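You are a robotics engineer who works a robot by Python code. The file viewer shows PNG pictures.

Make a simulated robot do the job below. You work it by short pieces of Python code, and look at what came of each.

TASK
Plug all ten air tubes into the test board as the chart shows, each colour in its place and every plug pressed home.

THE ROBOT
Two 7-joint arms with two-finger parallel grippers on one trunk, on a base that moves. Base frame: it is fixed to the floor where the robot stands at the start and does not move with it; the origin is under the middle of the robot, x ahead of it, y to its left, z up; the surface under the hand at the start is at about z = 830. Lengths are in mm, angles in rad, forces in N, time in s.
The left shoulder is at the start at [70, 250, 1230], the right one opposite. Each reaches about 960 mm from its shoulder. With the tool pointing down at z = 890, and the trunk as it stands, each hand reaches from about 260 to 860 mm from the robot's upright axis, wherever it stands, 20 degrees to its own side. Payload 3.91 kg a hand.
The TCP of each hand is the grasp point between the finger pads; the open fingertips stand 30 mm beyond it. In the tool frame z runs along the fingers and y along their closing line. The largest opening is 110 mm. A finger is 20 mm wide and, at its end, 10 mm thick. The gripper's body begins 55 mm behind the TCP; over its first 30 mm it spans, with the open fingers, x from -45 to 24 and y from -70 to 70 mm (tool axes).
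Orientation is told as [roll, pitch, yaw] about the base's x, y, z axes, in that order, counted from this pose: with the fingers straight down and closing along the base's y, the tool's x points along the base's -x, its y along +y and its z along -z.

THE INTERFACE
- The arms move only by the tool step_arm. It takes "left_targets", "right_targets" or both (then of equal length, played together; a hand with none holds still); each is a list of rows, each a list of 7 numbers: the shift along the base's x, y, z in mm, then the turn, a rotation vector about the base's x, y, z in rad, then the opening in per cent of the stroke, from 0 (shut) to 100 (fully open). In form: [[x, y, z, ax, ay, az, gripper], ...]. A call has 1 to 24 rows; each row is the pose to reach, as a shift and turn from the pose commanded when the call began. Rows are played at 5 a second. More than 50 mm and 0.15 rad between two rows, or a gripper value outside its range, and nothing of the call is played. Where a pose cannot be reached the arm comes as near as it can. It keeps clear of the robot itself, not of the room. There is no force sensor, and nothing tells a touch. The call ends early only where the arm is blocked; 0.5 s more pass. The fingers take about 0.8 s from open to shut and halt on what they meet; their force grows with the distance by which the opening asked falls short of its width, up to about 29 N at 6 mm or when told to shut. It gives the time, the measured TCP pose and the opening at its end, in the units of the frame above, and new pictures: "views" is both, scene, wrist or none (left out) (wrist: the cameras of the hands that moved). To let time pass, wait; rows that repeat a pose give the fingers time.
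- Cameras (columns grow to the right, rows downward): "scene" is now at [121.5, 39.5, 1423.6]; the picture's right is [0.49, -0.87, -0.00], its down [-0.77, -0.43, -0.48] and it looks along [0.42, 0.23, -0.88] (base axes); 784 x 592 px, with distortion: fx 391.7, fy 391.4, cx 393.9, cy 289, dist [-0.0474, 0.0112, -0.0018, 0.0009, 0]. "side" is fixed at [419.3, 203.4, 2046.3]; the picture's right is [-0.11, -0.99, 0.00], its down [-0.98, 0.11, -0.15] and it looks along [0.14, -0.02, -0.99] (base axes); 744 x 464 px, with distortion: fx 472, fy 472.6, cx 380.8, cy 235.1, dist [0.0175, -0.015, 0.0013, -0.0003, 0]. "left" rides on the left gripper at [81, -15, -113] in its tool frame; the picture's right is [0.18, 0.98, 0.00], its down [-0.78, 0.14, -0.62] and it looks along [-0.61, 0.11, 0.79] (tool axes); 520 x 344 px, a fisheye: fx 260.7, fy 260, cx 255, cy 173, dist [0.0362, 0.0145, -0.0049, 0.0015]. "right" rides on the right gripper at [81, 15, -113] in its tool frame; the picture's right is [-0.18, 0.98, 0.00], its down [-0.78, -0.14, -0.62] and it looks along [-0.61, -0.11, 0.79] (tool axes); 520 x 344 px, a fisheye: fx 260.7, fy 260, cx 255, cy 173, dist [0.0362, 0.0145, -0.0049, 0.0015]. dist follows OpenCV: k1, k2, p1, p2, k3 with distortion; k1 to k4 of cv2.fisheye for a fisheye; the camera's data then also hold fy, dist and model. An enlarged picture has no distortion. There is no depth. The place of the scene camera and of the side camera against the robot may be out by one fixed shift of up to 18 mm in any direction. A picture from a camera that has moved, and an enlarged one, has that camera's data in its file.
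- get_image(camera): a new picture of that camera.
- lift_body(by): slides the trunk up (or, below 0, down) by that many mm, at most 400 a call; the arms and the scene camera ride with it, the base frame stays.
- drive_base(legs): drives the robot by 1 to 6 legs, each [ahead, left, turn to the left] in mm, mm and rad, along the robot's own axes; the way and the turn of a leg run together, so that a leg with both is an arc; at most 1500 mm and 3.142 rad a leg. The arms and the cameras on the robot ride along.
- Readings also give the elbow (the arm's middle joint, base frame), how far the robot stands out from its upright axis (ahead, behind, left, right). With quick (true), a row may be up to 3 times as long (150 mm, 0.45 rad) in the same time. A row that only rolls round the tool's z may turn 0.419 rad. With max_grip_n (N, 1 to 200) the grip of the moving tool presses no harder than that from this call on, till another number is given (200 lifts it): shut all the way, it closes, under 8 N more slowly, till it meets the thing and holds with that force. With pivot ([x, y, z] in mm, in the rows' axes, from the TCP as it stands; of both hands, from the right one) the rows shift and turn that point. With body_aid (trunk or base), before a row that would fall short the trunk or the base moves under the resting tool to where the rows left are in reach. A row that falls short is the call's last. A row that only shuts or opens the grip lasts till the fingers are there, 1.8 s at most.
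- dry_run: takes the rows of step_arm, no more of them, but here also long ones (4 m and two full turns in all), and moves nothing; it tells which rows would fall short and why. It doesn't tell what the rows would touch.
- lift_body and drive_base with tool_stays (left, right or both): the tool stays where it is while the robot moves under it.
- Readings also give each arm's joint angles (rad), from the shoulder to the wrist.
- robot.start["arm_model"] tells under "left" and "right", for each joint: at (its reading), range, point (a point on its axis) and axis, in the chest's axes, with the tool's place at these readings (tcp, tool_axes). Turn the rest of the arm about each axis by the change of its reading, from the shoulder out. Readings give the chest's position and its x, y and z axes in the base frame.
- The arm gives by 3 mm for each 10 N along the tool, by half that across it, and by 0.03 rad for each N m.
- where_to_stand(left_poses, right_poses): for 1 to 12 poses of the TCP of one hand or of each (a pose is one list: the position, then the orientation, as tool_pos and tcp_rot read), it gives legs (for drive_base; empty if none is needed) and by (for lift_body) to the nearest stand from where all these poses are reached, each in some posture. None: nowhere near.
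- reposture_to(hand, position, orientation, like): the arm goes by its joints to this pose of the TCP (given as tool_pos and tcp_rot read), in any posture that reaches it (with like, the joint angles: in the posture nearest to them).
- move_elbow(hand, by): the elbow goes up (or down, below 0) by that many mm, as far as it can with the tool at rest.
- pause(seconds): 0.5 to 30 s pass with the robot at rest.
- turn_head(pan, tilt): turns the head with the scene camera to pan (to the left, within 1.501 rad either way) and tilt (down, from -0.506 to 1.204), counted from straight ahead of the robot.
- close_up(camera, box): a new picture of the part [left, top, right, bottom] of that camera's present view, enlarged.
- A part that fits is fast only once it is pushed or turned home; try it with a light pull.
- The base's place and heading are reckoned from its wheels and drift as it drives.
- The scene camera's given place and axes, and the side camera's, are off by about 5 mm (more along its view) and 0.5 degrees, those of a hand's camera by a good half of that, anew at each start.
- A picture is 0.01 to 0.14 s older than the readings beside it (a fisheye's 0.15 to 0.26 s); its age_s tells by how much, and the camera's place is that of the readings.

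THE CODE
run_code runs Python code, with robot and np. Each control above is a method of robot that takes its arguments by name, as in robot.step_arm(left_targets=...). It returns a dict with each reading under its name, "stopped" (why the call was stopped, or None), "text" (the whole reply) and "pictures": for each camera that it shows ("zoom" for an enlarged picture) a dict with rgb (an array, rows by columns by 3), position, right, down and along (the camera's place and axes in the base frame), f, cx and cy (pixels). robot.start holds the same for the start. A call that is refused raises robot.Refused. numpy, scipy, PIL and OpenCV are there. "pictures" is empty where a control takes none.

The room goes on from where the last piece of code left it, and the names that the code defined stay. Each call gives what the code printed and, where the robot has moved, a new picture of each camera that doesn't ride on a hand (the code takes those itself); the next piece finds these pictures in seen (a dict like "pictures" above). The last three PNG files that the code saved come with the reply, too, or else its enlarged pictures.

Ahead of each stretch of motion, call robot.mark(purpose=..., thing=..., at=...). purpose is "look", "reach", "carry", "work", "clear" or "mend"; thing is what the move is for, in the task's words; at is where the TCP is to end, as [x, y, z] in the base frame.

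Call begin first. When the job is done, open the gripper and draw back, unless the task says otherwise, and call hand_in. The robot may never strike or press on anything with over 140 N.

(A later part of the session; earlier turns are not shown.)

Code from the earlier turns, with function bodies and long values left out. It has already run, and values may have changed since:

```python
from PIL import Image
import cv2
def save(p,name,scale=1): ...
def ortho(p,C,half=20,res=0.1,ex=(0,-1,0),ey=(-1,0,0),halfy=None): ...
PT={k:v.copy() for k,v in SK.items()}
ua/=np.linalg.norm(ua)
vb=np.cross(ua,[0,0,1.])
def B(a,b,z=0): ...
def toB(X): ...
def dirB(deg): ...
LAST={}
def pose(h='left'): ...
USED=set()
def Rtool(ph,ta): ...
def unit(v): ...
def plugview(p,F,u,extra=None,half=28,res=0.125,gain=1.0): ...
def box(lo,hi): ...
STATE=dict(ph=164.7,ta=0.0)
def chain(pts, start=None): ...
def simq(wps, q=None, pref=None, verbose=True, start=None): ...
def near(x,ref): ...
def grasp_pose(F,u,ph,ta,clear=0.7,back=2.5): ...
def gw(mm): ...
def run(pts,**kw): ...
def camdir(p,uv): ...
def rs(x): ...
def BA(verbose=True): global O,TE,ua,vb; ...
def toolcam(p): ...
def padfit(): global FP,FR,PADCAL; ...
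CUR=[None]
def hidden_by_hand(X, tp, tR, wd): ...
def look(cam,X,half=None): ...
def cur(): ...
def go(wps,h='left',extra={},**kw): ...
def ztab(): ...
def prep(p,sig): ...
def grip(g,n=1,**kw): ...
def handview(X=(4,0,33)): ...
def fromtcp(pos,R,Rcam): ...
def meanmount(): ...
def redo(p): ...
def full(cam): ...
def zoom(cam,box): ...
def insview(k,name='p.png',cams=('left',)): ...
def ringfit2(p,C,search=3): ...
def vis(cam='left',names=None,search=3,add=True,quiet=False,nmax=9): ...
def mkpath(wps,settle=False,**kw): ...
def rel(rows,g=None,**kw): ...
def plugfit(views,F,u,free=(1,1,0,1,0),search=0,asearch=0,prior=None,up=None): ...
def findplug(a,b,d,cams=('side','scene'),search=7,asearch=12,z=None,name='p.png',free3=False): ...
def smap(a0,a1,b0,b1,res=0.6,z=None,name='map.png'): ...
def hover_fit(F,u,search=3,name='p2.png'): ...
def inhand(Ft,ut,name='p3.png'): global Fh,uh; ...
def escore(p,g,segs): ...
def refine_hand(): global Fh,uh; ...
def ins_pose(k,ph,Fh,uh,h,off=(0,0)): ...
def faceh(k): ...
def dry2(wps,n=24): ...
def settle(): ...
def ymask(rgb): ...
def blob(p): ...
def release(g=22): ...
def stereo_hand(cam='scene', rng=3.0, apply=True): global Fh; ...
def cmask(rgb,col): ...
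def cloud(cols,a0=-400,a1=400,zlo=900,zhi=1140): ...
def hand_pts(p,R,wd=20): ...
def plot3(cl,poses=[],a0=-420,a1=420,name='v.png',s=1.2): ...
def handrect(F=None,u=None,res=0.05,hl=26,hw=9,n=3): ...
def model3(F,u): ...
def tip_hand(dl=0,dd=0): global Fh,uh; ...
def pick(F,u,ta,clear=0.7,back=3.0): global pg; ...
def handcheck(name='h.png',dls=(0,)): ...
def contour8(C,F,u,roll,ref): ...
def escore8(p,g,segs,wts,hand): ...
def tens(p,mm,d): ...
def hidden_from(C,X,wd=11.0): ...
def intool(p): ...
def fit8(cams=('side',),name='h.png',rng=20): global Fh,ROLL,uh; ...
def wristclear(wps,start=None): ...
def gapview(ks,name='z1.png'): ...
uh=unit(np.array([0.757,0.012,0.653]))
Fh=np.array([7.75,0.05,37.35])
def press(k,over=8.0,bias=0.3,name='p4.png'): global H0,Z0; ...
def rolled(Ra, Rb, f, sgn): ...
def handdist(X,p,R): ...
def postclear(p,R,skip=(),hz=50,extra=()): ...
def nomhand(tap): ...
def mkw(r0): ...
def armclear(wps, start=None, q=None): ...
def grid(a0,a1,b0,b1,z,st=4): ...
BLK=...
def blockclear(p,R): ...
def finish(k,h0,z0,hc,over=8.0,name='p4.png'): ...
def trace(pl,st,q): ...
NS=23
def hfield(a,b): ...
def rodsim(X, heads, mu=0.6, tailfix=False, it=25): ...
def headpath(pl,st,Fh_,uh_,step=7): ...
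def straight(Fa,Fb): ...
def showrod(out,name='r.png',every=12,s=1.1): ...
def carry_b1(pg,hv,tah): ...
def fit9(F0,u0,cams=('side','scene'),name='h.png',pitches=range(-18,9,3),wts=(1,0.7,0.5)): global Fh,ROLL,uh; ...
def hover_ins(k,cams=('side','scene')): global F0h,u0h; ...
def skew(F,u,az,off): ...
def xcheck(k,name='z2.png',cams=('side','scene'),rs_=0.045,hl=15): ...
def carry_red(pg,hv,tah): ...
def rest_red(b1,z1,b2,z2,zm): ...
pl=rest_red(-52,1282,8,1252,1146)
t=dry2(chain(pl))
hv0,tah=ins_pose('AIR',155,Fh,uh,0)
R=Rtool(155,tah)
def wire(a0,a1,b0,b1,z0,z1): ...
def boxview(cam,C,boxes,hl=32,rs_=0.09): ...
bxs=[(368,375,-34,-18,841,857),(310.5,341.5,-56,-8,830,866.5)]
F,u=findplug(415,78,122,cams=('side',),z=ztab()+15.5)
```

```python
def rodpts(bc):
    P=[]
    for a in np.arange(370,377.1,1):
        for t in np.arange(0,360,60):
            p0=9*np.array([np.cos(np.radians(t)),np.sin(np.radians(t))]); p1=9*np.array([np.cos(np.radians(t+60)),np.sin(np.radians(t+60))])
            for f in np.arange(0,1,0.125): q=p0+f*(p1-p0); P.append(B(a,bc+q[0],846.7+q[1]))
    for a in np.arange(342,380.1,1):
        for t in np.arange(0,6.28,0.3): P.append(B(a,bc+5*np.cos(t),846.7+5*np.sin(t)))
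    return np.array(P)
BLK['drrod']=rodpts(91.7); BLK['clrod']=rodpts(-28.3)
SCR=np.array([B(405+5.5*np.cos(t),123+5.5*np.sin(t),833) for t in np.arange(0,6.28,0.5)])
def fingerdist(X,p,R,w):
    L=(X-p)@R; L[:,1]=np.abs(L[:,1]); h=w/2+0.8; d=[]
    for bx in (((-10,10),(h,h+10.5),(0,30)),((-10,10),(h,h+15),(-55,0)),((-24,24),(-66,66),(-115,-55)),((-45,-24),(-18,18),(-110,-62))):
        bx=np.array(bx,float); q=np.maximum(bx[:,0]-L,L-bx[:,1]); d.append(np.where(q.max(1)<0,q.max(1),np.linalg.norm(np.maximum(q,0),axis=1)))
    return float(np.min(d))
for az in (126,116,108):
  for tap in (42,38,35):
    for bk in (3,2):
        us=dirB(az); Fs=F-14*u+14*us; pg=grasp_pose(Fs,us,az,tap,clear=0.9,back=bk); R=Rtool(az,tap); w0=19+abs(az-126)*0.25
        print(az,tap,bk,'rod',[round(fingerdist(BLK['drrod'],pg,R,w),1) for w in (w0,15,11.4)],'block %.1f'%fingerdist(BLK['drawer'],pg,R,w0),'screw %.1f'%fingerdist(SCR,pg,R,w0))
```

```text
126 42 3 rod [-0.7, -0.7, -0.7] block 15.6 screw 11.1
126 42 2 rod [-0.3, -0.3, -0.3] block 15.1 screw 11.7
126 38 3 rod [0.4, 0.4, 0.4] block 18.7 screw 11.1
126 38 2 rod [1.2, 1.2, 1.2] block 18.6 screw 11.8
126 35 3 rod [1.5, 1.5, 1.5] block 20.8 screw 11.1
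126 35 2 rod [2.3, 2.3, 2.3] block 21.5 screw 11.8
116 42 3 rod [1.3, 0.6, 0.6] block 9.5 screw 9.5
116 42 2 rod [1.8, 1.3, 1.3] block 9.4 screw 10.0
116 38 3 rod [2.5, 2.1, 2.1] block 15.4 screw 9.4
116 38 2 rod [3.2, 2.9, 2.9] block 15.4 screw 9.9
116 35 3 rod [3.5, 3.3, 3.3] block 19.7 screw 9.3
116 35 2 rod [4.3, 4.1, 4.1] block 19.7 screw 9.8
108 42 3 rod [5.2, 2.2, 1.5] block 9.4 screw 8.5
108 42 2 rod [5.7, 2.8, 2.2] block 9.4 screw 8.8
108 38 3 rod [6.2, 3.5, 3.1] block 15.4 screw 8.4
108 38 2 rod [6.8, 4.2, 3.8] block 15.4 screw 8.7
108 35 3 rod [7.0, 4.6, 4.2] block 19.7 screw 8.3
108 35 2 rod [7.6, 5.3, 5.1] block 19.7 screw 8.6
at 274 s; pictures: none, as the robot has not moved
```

```python
php=115; tap=37; us=dirB(php); Fs=F-14*u+14*us; pg=grasp_pose(Fs,us,php,tap,clear=0.9,back=2.5)
tp,tR=pose(); r0=(tp-38*tR[:,2]+[0,0,8],STATE['ph'],STATE['ta'],gw(20))
tail=[(B(150,20,1000),148,-30,gw(22)),(B(310,65,1005),126,12,gw(22)),(pg+[0,0,72],php,tap-2,gw(22)),(pg+[0,0,24],php,tap,gw(22))]
w=chain([r0]+tail); q1,_,_=simq(w); t=dry2(w); print(t)
if 'every row' in t:
    release(20)
    robot.mark(purpose='reach',thing='free plug of the red tube',at=list(map(float,pg)))
    print(run([r0]+tail,settle=True))
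    F2,u2,s=hover_fit(F,u,search=4)
    pw=look('left',F2,43); vs=[pw]+[look(c,F2) for c in ('side','scene')]
    F3,u3,s3=plugfit(vs[:1],F2,u2,free=(1,1,0,1,1)); print('free pitch',toB(F3),np.degrees(np.arcsin(u3[2])),s3)
    Image.fromarray(np.hstack([plugview(p,F2,u2,res=0.14,half=38) for p in vs])).save('z1.png')
    smap(-130,660,-300,380,0.8)
```

```text
sim q [ 1.18  1.   -1.95  1.42  1.22 -1.46 -0.26] margins [1.65 1.26 0.62 0.28 1.52 0.49 1.49] worst 0.0 elbow [ 466.88  -69.84 1284.46]
every row is in reach
t 275.2 left [627.1, 130.7, 903.9] [0.003, -0.805, -0.169] w 19.9 q [0.806, 0.922, -1.621, 1.923, -0.051, -0.885, 1.511] elbow [347.1, 449.7, 1196.7] chest [94.4, -105.7, 1378.3]
err [-0.49 -1.67  1.17] [-7.76 -1.3  -2.06]
t 278.8 left [547.8, 436.7, 886.1] [-0.005, 0.639, -0.873] w 21.6 q [1.173, 1.007, -1.937, 1.436, 1.213, -1.466, -0.255] elbow [372.0, 471.4, 1286.6] chest [95.6, -104.6, 1380.6]
True
left rings ['CLB'] rms 0.07 visual-reading [ 0.58  0.51 -0.03] [ 0.15 -0.24  1.57]
hand cam plug [416.05  76.8  836.05] dir 125.7 score 0.69 moved [-0.07 -0.02  0.  ]
free pitch [416.12  76.66 836.64] 4.207188229425254 0.7058893334383649
at 279 s; pictures: scene, side, p2.png, z1.png, map.png
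```

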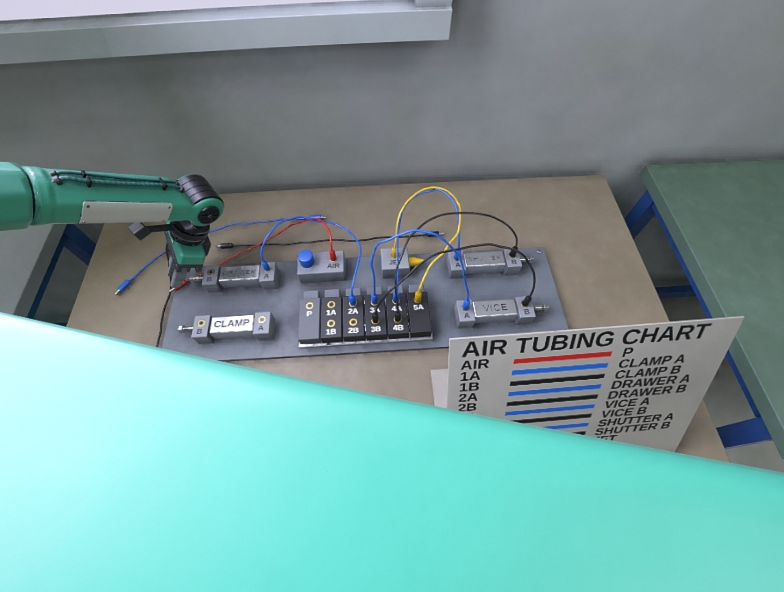

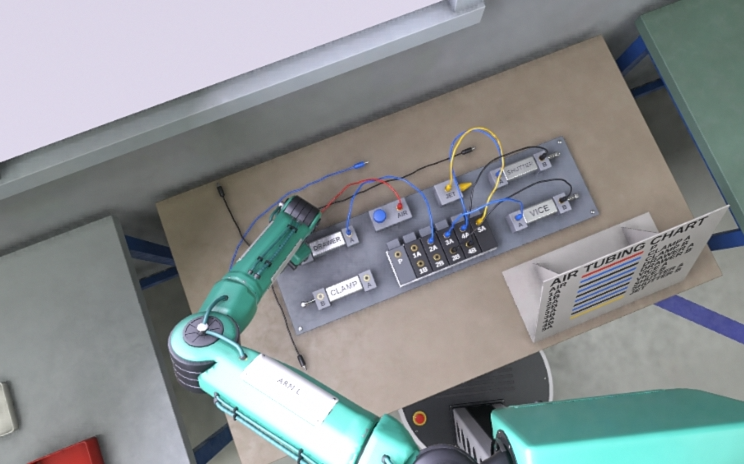

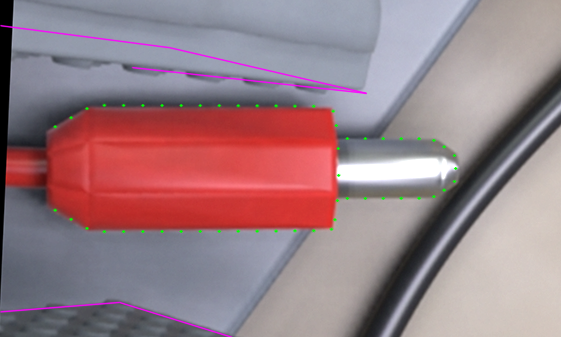

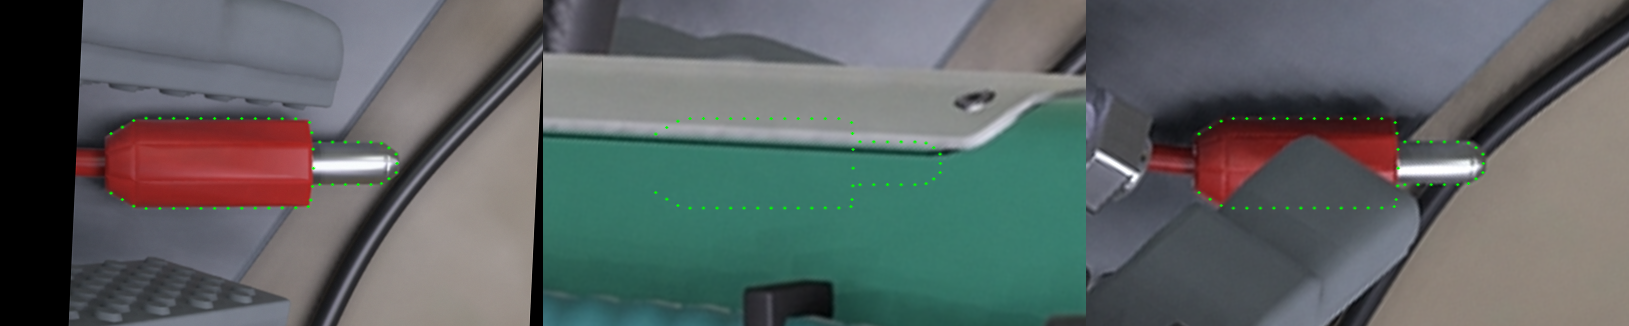

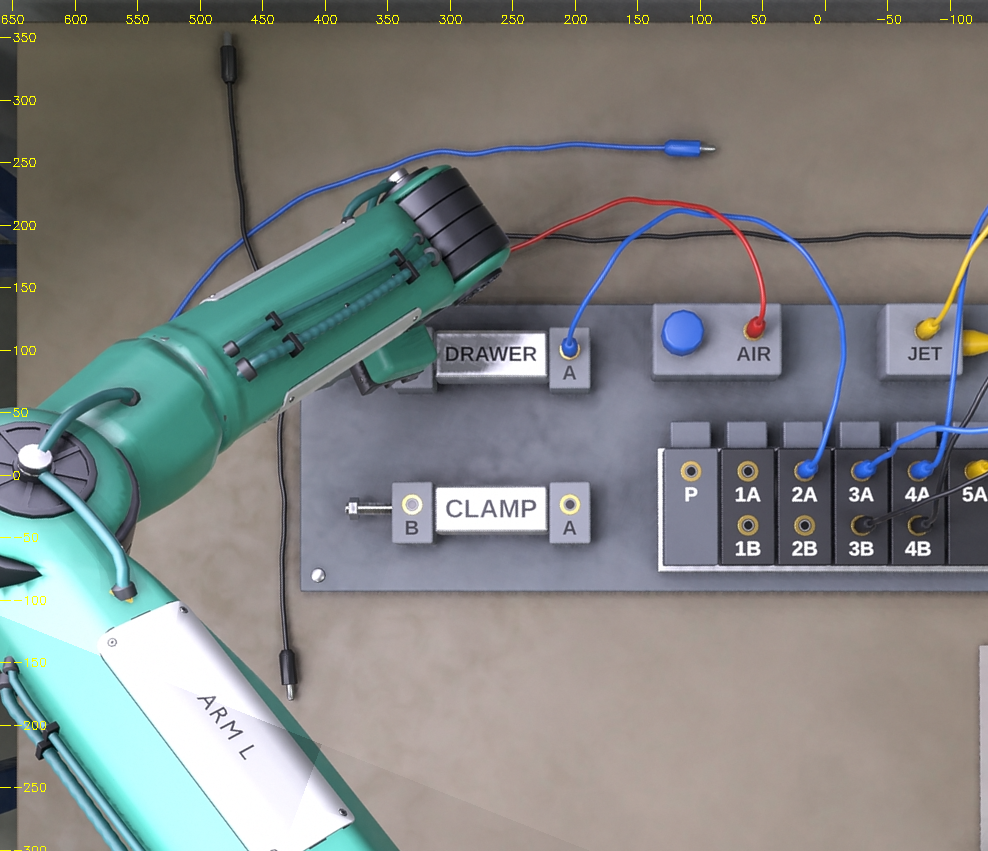

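```python
us=dirB(115); Fs=F2-14*u2+14*us
ok=pick(Fs,us,37,clear=0.9,back=2.6); print(ok,'z err',pose()[0][2]-pg[2])
tp,tR=pose(); st=(tp,STATE['ph'],STATE['ta'],0); hf,hb=toB(tp+tR@Fh),toB(tp+tR@(Fh-28*uh))
way=np.array([hb,[345,125,835],[270,163,860],[160,200,925],[95,190,955],[58,150,955],[61,115,925],[62,108,897.5]]); s=np.concatenate([[0],np.cumsum(np.linalg.norm(np.diff(way,axis=0),axis=1))]); print(s[-1])
X0=np.vstack([hf,np.stack([np.interp(np.linspace(0,s[-1],NS+1),s,way[:,i]) for i in range(3)],1),toB(PT['AIR'])]); X0=rodsim(X0,[(hf,hb)]*4,tailfix=True)[-1]
phi=192; hv,tah=ins_pose('P',phi,Fh,uh,17); print(postclear(hv-[0,0,17],Rtool(phi,tah-4)),blockclear(hv-[0,0,10],Rtool(phi,tah-4)))
pl=[(pg+[0,0,18]+13*dirB(45),115,37,0),(pg+[0,0,85]+10*dirB(45),120,32,0),(B(335,45,1045),152,2,0),(B(200,-28,1050),188,-32,0),(hv+[0,0,62]+12*ua-4*vb,phi,tah+3,0),(hv,phi,tah,0)]
hp=headpath(pl+[(hv-[0,0,17],phi,tah,0)],st,Fh,uh); o=rodsim(X0,hp+[hp[-1]]*40,tailfix=True); showrod(o,every=10); trace(pl,st,LAST['left_joint angles']); print(dry2(chain(pl)))
```

```text
err [ 1.5   1.52 -0.23] [2.98 1.48 1.34]
t 280.1 left [549.7, 439.7, 860.7] [0.001, 0.649, -0.866] w 21.6 q [1.126, 0.963, -1.936, 1.365, 1.206, -1.429, -0.26] elbow [379.1, 464.6, 1269.9] chest [95.7, -104.7, 1380.6]
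t 280.6 left [549.4, 438.7, 860.1] [0.0, 0.649, -0.869] w 11.3 q [1.126, 0.963, -1.936, 1.365, 1.208, -1.431, -0.258] elbow [379.1, 464.6, 1269.9] chest [95.8, -104.7, 1380.6]
in hand [ 9.35  0.   36.9 ] shift 0.73 score 0.53 corner behind face 3.7
True z err -0.8309405362039115
480.67900744898543
[(50, '2A', 0), (52, '3B', 0), (73, '3A', 0)] [(11.5, 'valve'), (58.2, 'clamp'), (66.9, 'air')]
tail face [ 62. 108. 870.] dir -19 back z 898
[401. 100. 879.] 115 37 q [ 1.15  0.99 -1.93  1.36  1.22 -1.45 -0.3 ] margin 0.56 j6 worst 0 elbow [ 464.  -68. 1280.] wrist [ 297.  149. 1031.]
[398.  98. 946.] 120 32 q [ 1.25  1.12 -1.88  1.52  1.28 -1.51 -0.26] margin 0.50 j6 worst 0 elbow [ 499.  -92. 1317.] wrist [ 311.  149. 1107.]
[ 335.   45. 1045.] 152 2 q [ 1.32  1.46 -1.72  1.99  1.39 -1.26  0.34] margin 0.51 j6 worst 0 elbow [ 574. -198. 1364.] wrist [ 332.   51. 1235.]
[ 200.  -28. 1050.] 188 -32 q [ 1.14  1.27 -1.79  2.48  0.41 -1.42  1.84] margin 0.03 j4 worst 0 elbow [ 540. -142. 1321.] wrist [ 186. -128. 1211.]
[117. -27. 973.] 192 -50 q [ 0.93  0.84 -1.89  2.26 -0.04 -1.77  2.13] margin 0.05 j4 worst 0 elbow [ 425.  -70. 1210.] wrist [  87. -169. 1096.]
[105. -23. 911.] 192 -53 q [ 0.84  0.75 -1.92  2.08 -0.14 -1.73  2.19] margin 0.24 j6 worst 0 elbow [ 399.  -75. 1174.] wrist [  74. -171. 1026.]
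every row is in reach
at 281 s; pictures: scene, side, p3.png, r.png
```

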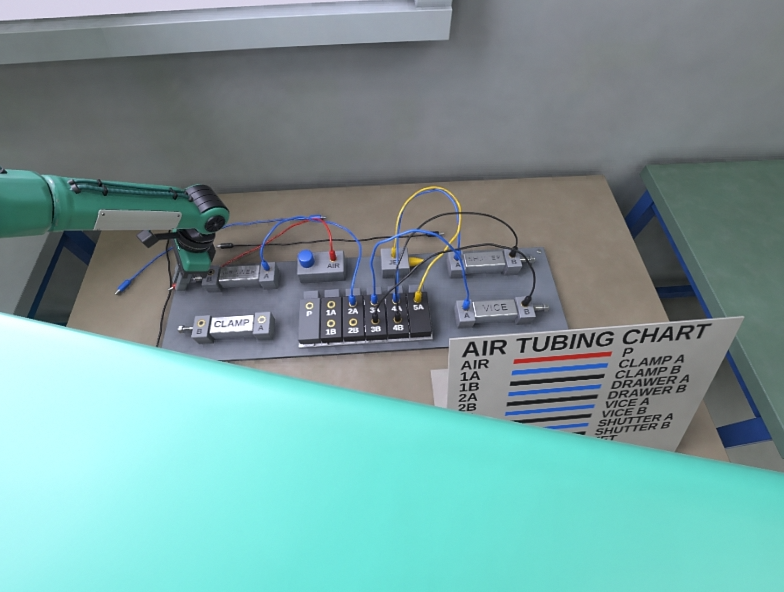

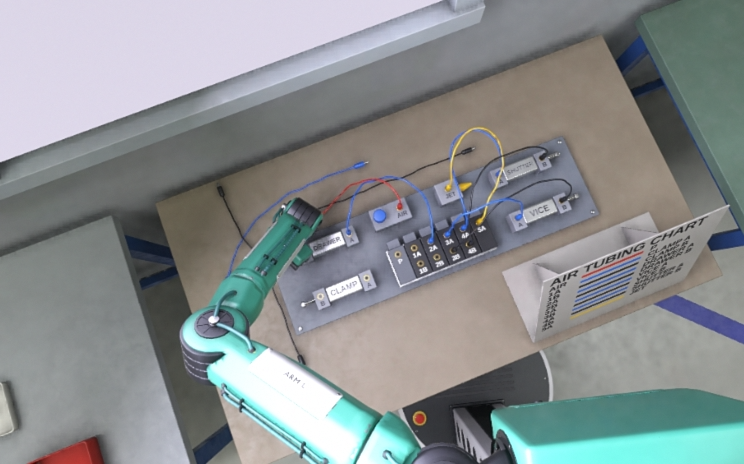

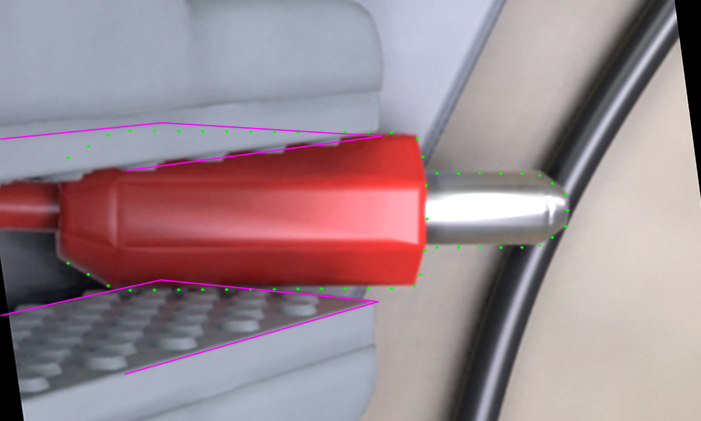

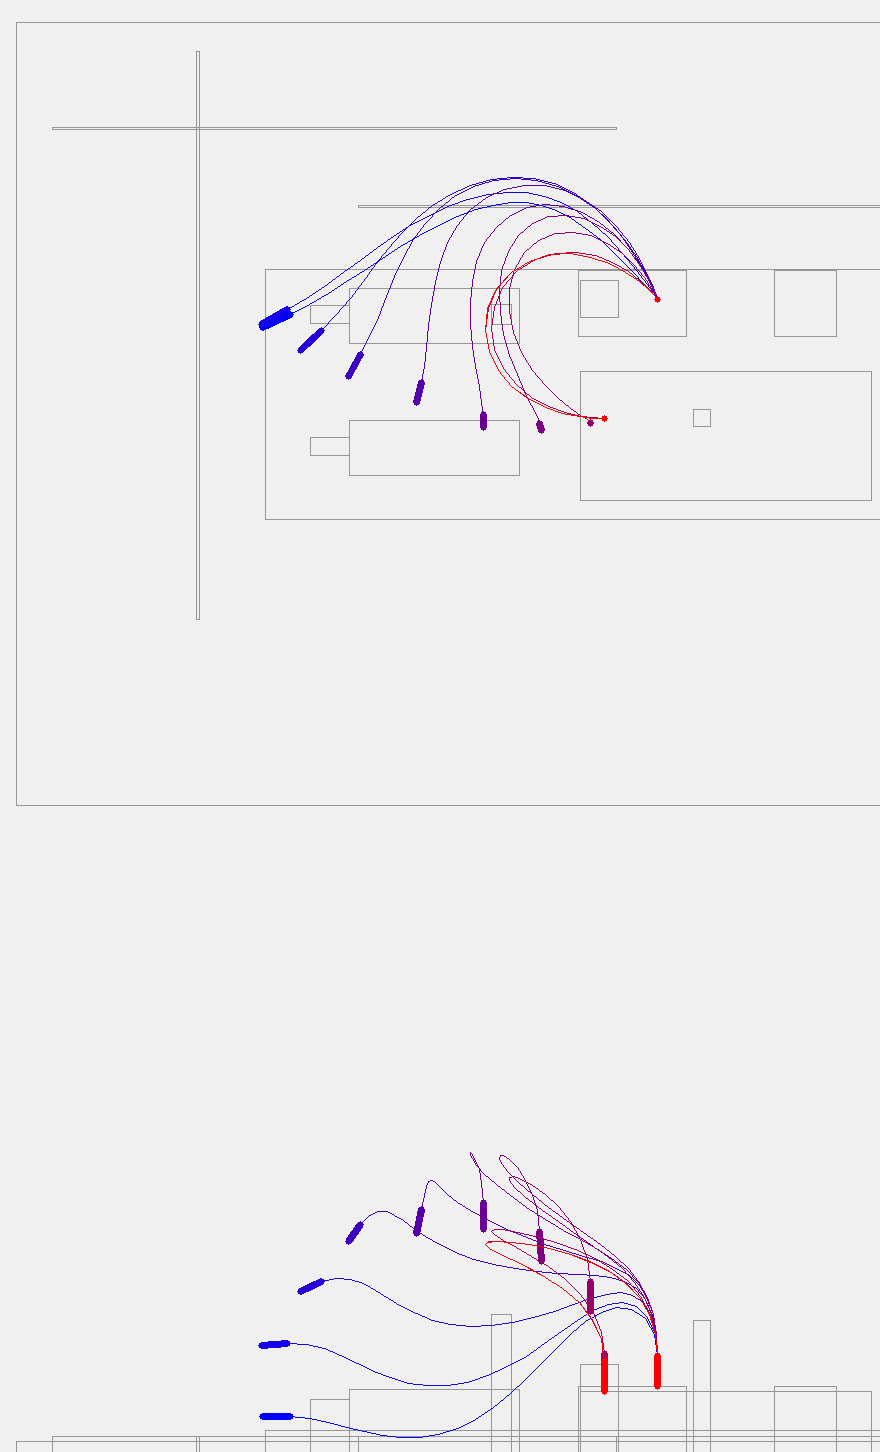

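```python
pl=[(pg+[0,0,18]+13*dirB(45),115,37,0),(pg+[0,0,85]+10*dirB(45),120,32,0),(B(335,50,1035),152,4,0),(B(200,-15,1022),188,-27,0),(hv+[0,0,55]+14*ua-2*vb,phi,tah+6,0),(hv,phi,tah,0)]
simq(chain(pl)); t=dry2(chain(pl)); print(t)
if 'every row' in t:
    robot.mark(purpose='carry',thing='red plug to P',at=list(map(float,hv)))
    ok=run(pl,vmax=30); print(ok); settle()
    if ok: print(Fh,uh); hover_ins('P'); xcheck('P')
    smap(-130,660,-300,380,0.8,name='p.png')
```

```text
sim q [ 0.84  0.75 -1.92  2.08 -0.15 -1.73  2.19] margins [1.66 1.12 0.64 0.13 1.45 0.28 0.82] worst 0.0 elbow [ 399.55  -75.38 1173.89]
every row is in reach
err [-0.86 -0.92 -0.9 ] [-6.45  3.17  4.48]
t 285.5 left [512.4, 130.9, 910.4] [-0.007, -0.916, 0.486] w 11.3 q [0.867, 0.742, -1.95, 2.093, -0.133, -1.745, 2.211] elbow [391.6, 403.7, 1173.4] chest [92.8, -106.0, 1379.5]
True
[ 9.35  0.   36.9 ] [0.8 0.  0.6]
 drop CLB
left rings ['1B', '2B', '1A', 'P', 'CLA'] rms 0.45 visual-reading [-0.36  0.11  0.24] [-0.06 -2.72 -0.94]
-12 along 0.1 roll 18 hand 0.516 depth 0.0 [0.45 0.41] total 1.033
-9 along 0.0 roll 18 hand 0.539 depth 0.5 [0.49 0.41] total 1.085
-6 along -0.0 roll 17 hand 0.560 depth 0.0 [0.5  0.43] total 1.125
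-3 along -0.2 roll 18 hand 0.551 depth 0.0 [0.52 0.43] total 1.126
0 along -0.2 roll 16 hand 0.597 depth 0.5 [0.6  0.42] total 1.228
3 along -0.2 roll 18 hand 0.573 depth 0.5 [0.6  0.41] total 1.193
6 along -0.0 roll 22 hand 0.527 depth 1.0 [0.56 0.39] total 1.110
[(np.float64(1.223), 0.1, 0.4), (np.float64(1.215), 0.5, 0.3), (np.float64(1.193), -0.0, 0.3)]
along -0.22 pitch 0.1 roll 16 lat -0.30 yaw 1.2 depth 0.41 corner behind face 3.5
tip-socket (a,b,z) [-0.03 -0.98  4.44] face h 16.74 tilt [-8.82 13.4 ]
at 286 s; pictures: scene, side, h.png, z2.png, p.png
```

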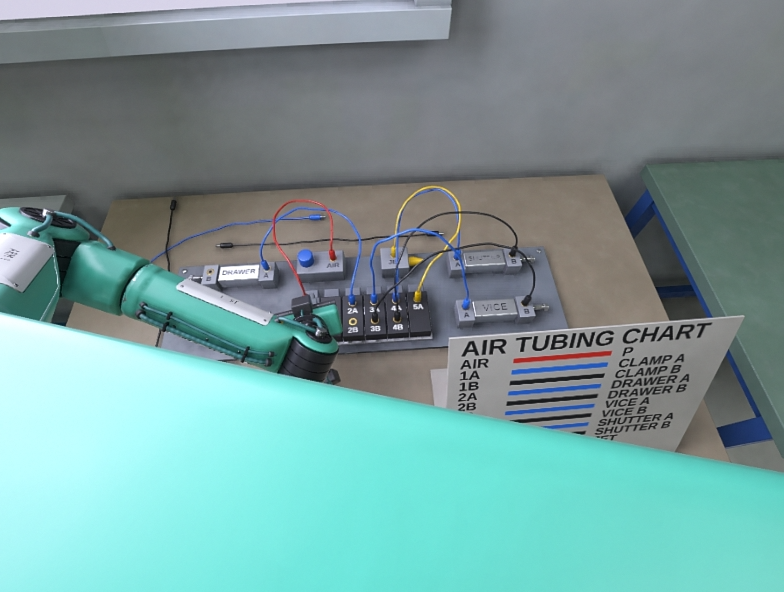

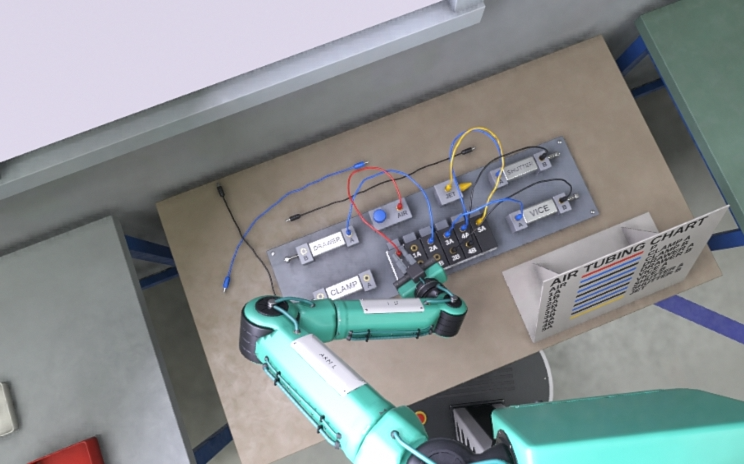

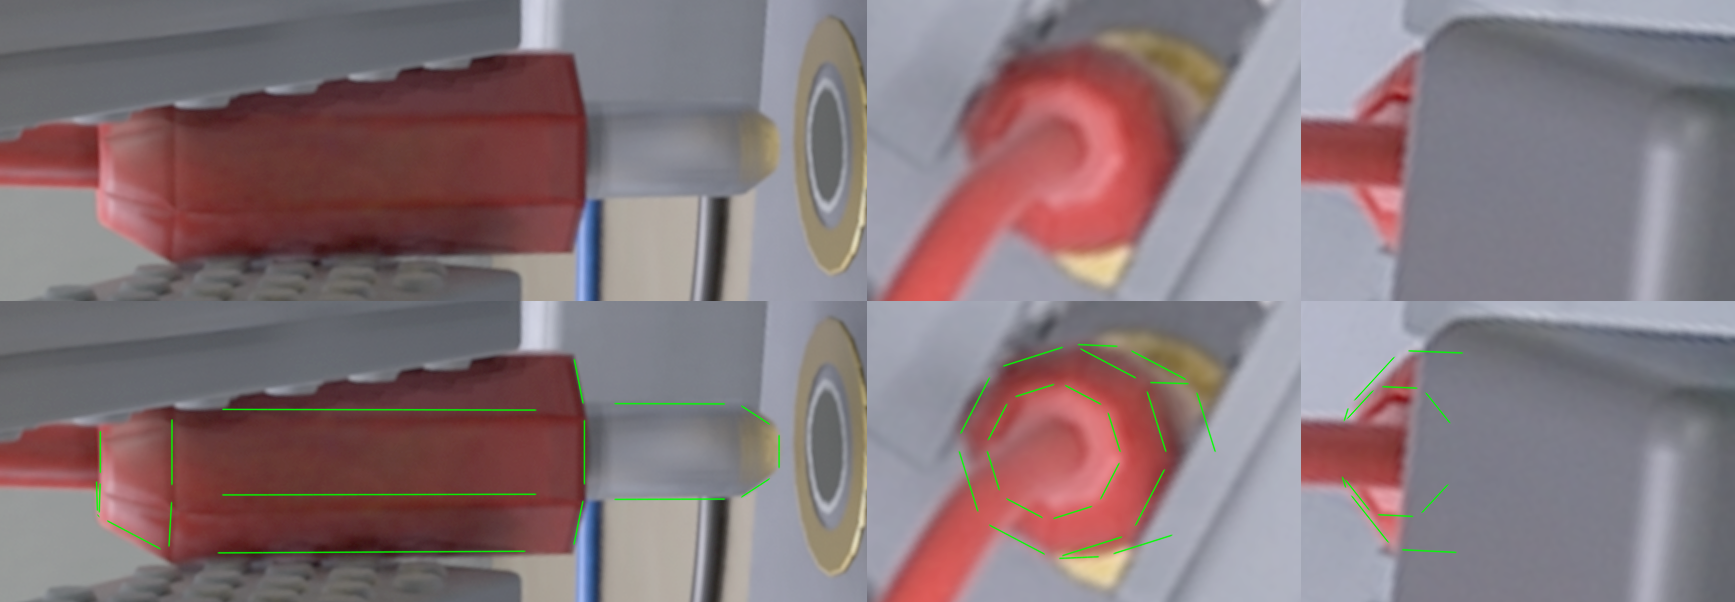

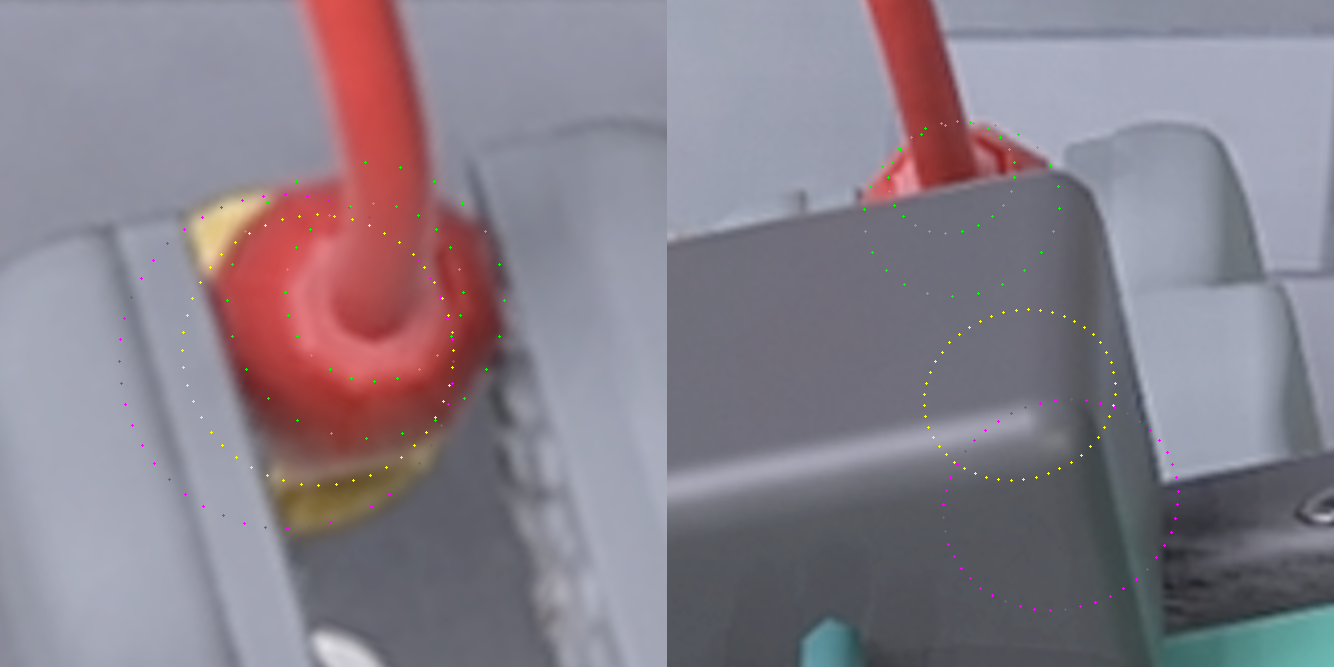

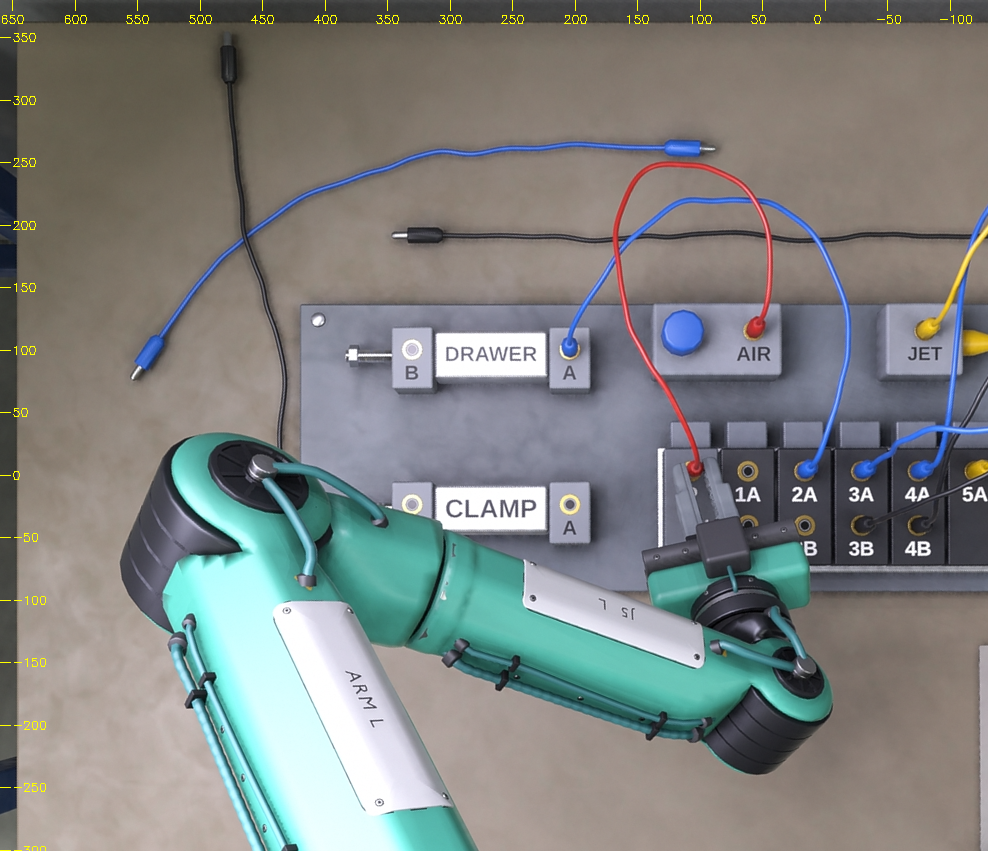

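```python
tip_hand(0.8,0.0); insview('P','/tmp/p.jpg')
print(press('P',over=8,bias=0.0))
smap(-230,660,-380,380,0.8)
```

```text
tip-socket (a,b,z) [ 0.06 -0.6   4.44] face h 16.74 tilt [ 3.56 19.84]
t 287.0 left [513.9, 131.7, 902.3] [-0.007, -0.916, 0.486] w 0.1 q [0.855, 0.735, -1.95, 2.07, -0.14, -1.731, 2.217] elbow [392.4, 400.1, 1174.3] chest [92.7, -105.8, 1379.5]
lead-in face height 8.34
t 288.1 left [511.9, 131.1, 892.8] [-0.002, -0.938, 0.485] w 0.1 q [0.833, 0.721, -1.95, 2.035, -0.162, -1.731, 2.225] elbow [388.2, 394.6, 1161.0] chest [92.0, -104.7, 1378.9]
face height by reading -1.16
t 289.1 left [512.8, 131.2, 898.0] [-0.006, -0.923, 0.483] w 0.1 q [0.846, 0.728, -1.957, 2.051, -0.148, -1.726, 2.227] elbow [390.2, 397.2, 1170.8] chest [94.2, -104.7, 1380.5]
rise under pull 5.20
left rings ['1B', '1A', 'CLA'] rms 0.22 visual-reading [-0.79  0.6  -2.81] [-0.54 -0.09  0.39]
tip-socket (a,b,z) [  0.74  -0.39 -11.2 ] face h 1.09 tilt [ 6.86 23.15]
False
at 289 s; pictures: scene, side, p4.png, map.png
```

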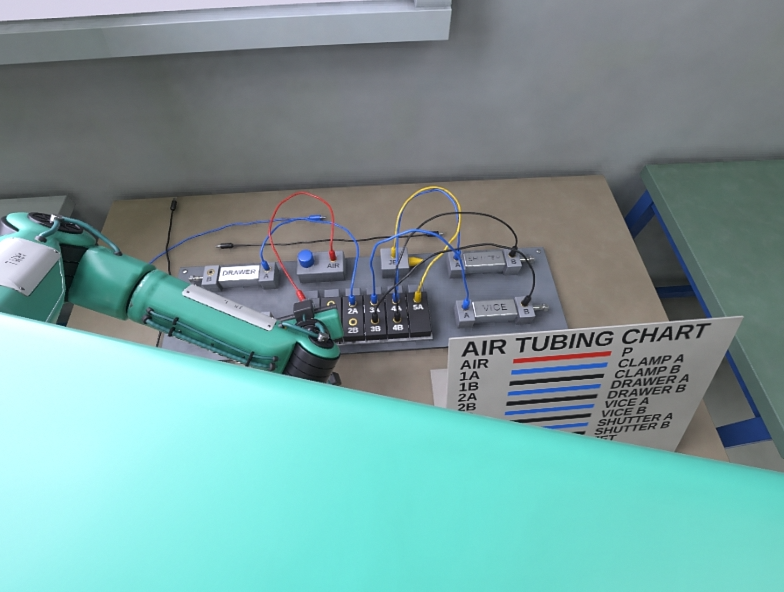

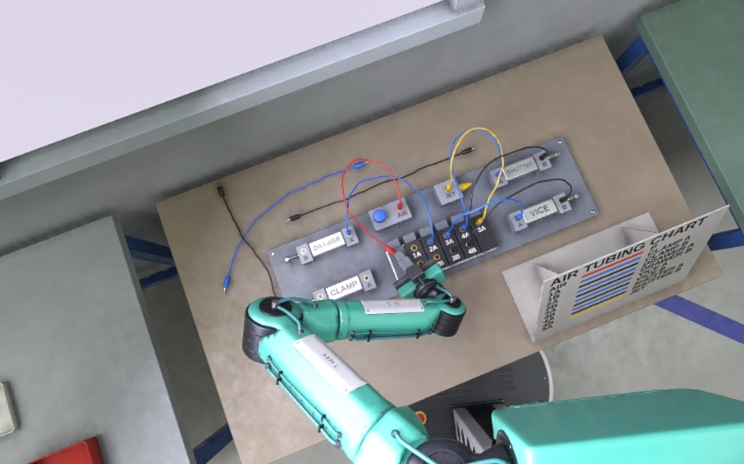

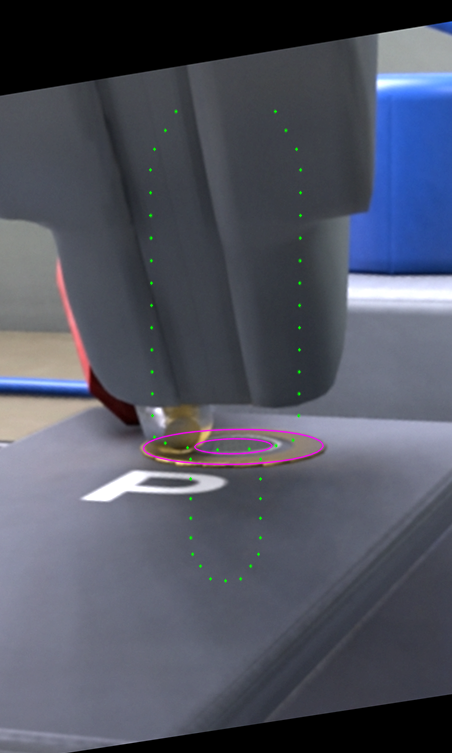

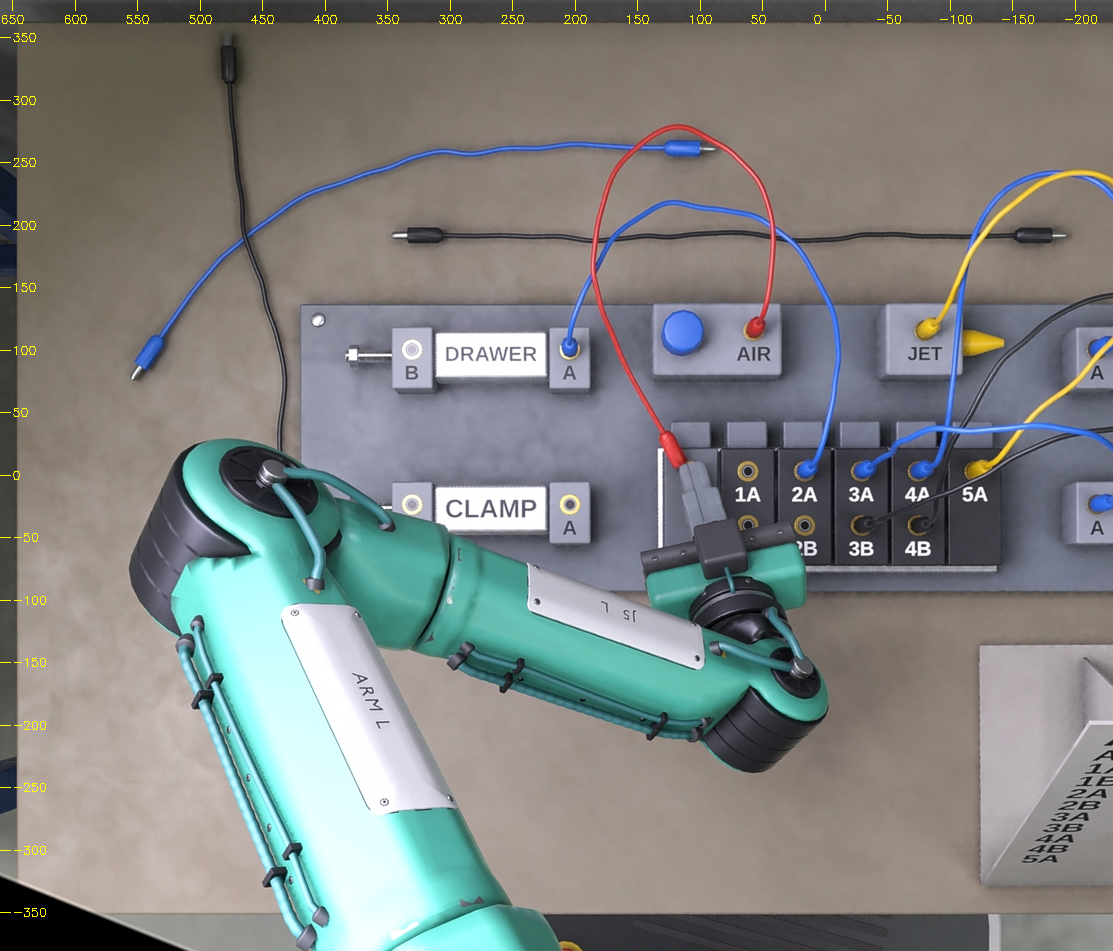

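```python
USED.discard('P'); vis('scene',add=False); vis('side',add=False)
C=B(118,15,870); ims=[]
for c in ('side','scene'):
    p=look(c,C); wv=unit(C-p['position']); e1=unit(-ua+wv*(ua@wv)); e2=np.cross(wv,e1); ims.append(ortho(p,C,40,0.11,e1,e2,halfy=40))
Image.fromarray(np.hstack(ims)).save('z1.png')
pz=look('left',C,70); save(pz,'z2.png')
F,u=findplug(116,9,204,cams=('side','scene'),z=871,free3=True)
```

```text
scene rings ['2B', '1A', 'DRB'] rms 0.20 
side rings ['CLA', 'CLB', '1B', '1A', '2B', 'DRB'] rms 0.12 
plug [117.97   3.86 873.39] above table 52.8 dir -150.5 pitch -0.9 score 0.50
at 289 s; pictures: z1.png, z2.png, p.png
```

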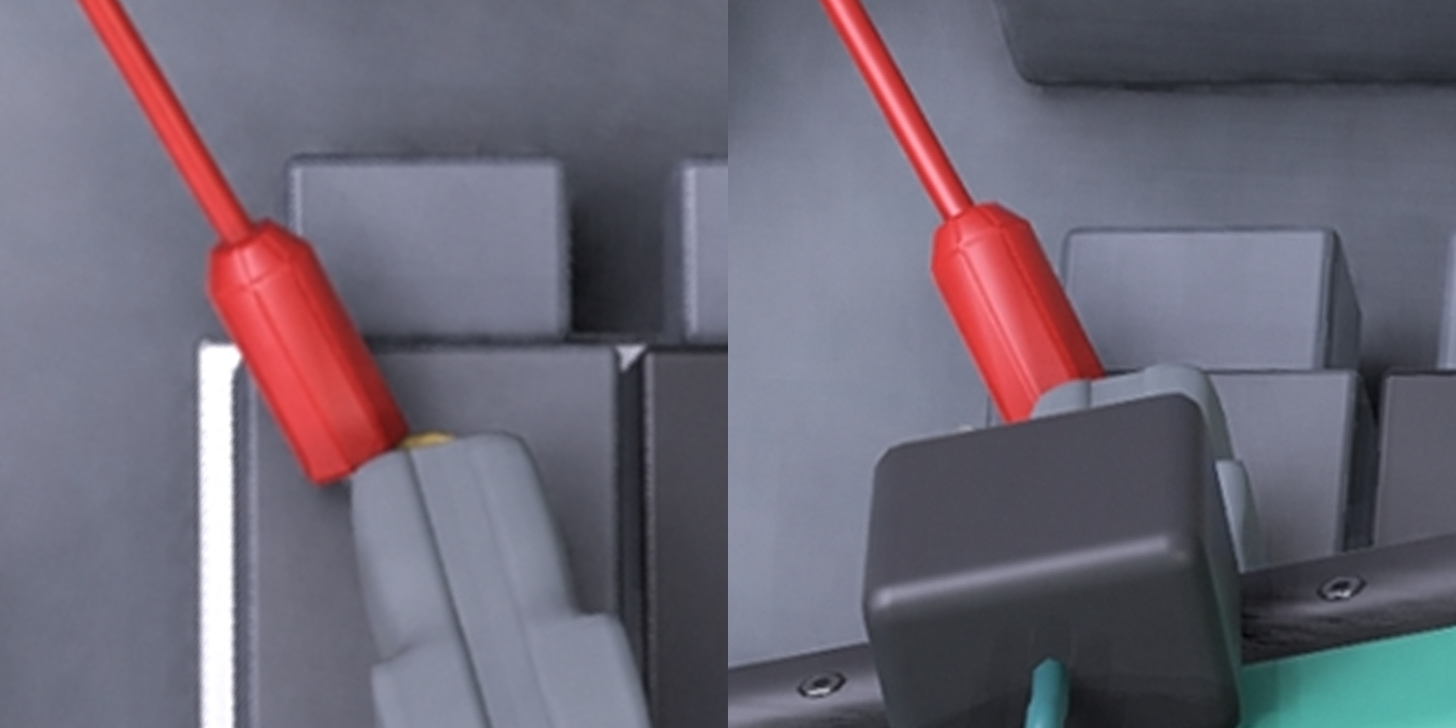

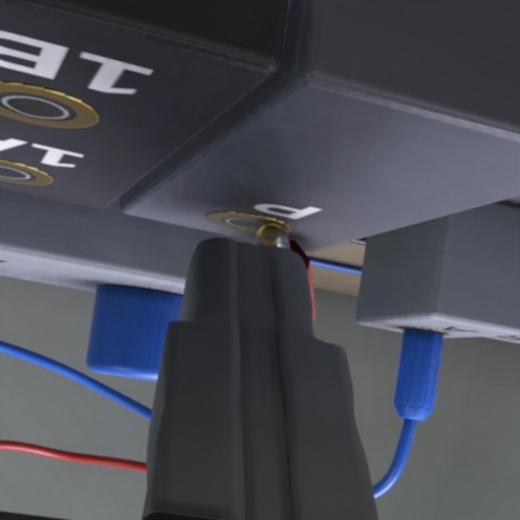

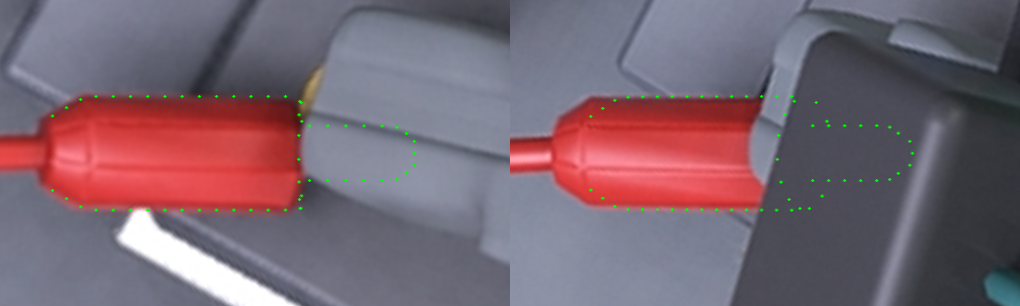

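```python
tp,tR=pose(); CUR[0]=None
pl=[(tp-14*tR[:,2]+[0,0,8],STATE['ph'],STATE['ta'],0),(tp-30*tR[:,2]+[0,0,48],STATE['ph'],STATE['ta']+6,gw(24))]
robot.mark(purpose='mend',thing='red plug that slipped out at P',at=list(map(float,pl[-1][0])))
print(run(pl,vmax=22,settle=True))
vis(); vis('scene',add=False); vis('side',add=False)
C=B(118,15,870); ims=[]
for c in ('side','scene','left'):
    p=look(c,C,70 if c=='left' else None); wv=unit(C-p['position']); e1=unit(-ua+wv*(ua@wv)); e2=np.cross(wv,e1); ims.append(ortho(p,C,40,0.14,e1,e2,halfy=40))
Image.fromarray(np.hstack(ims)).save('z1.png')
smap(-130,460,-150,330,0.6)
```

```text
err [ 0.37  0.05 -1.4 ] [-0.49  0.96  0.04]
t 291.2 left [491.9, 120.3, 962.7] [0.0, -0.816, 0.476] w 28.6 q [0.897, 0.782, -1.881, 2.265, -0.003, -1.808, 2.143] elbow [390.8, 412.8, 1189.2] chest [94.3, -104.5, 1380.5]
True
left rings ['1A', 'CLA', 'CLB', 'DRB'] rms 0.64 visual-reading [-0.56 -0.23 -0.47] [-2.84  0.44  0.33]
scene rings ['2B', 'DRB'] rms 0.10 
side rings ['CLA', 'P', 'CLB', '1A', '2B', 'DRB'] rms 0.13
at 291 s; pictures: scene, side, z1.png, map.png
```

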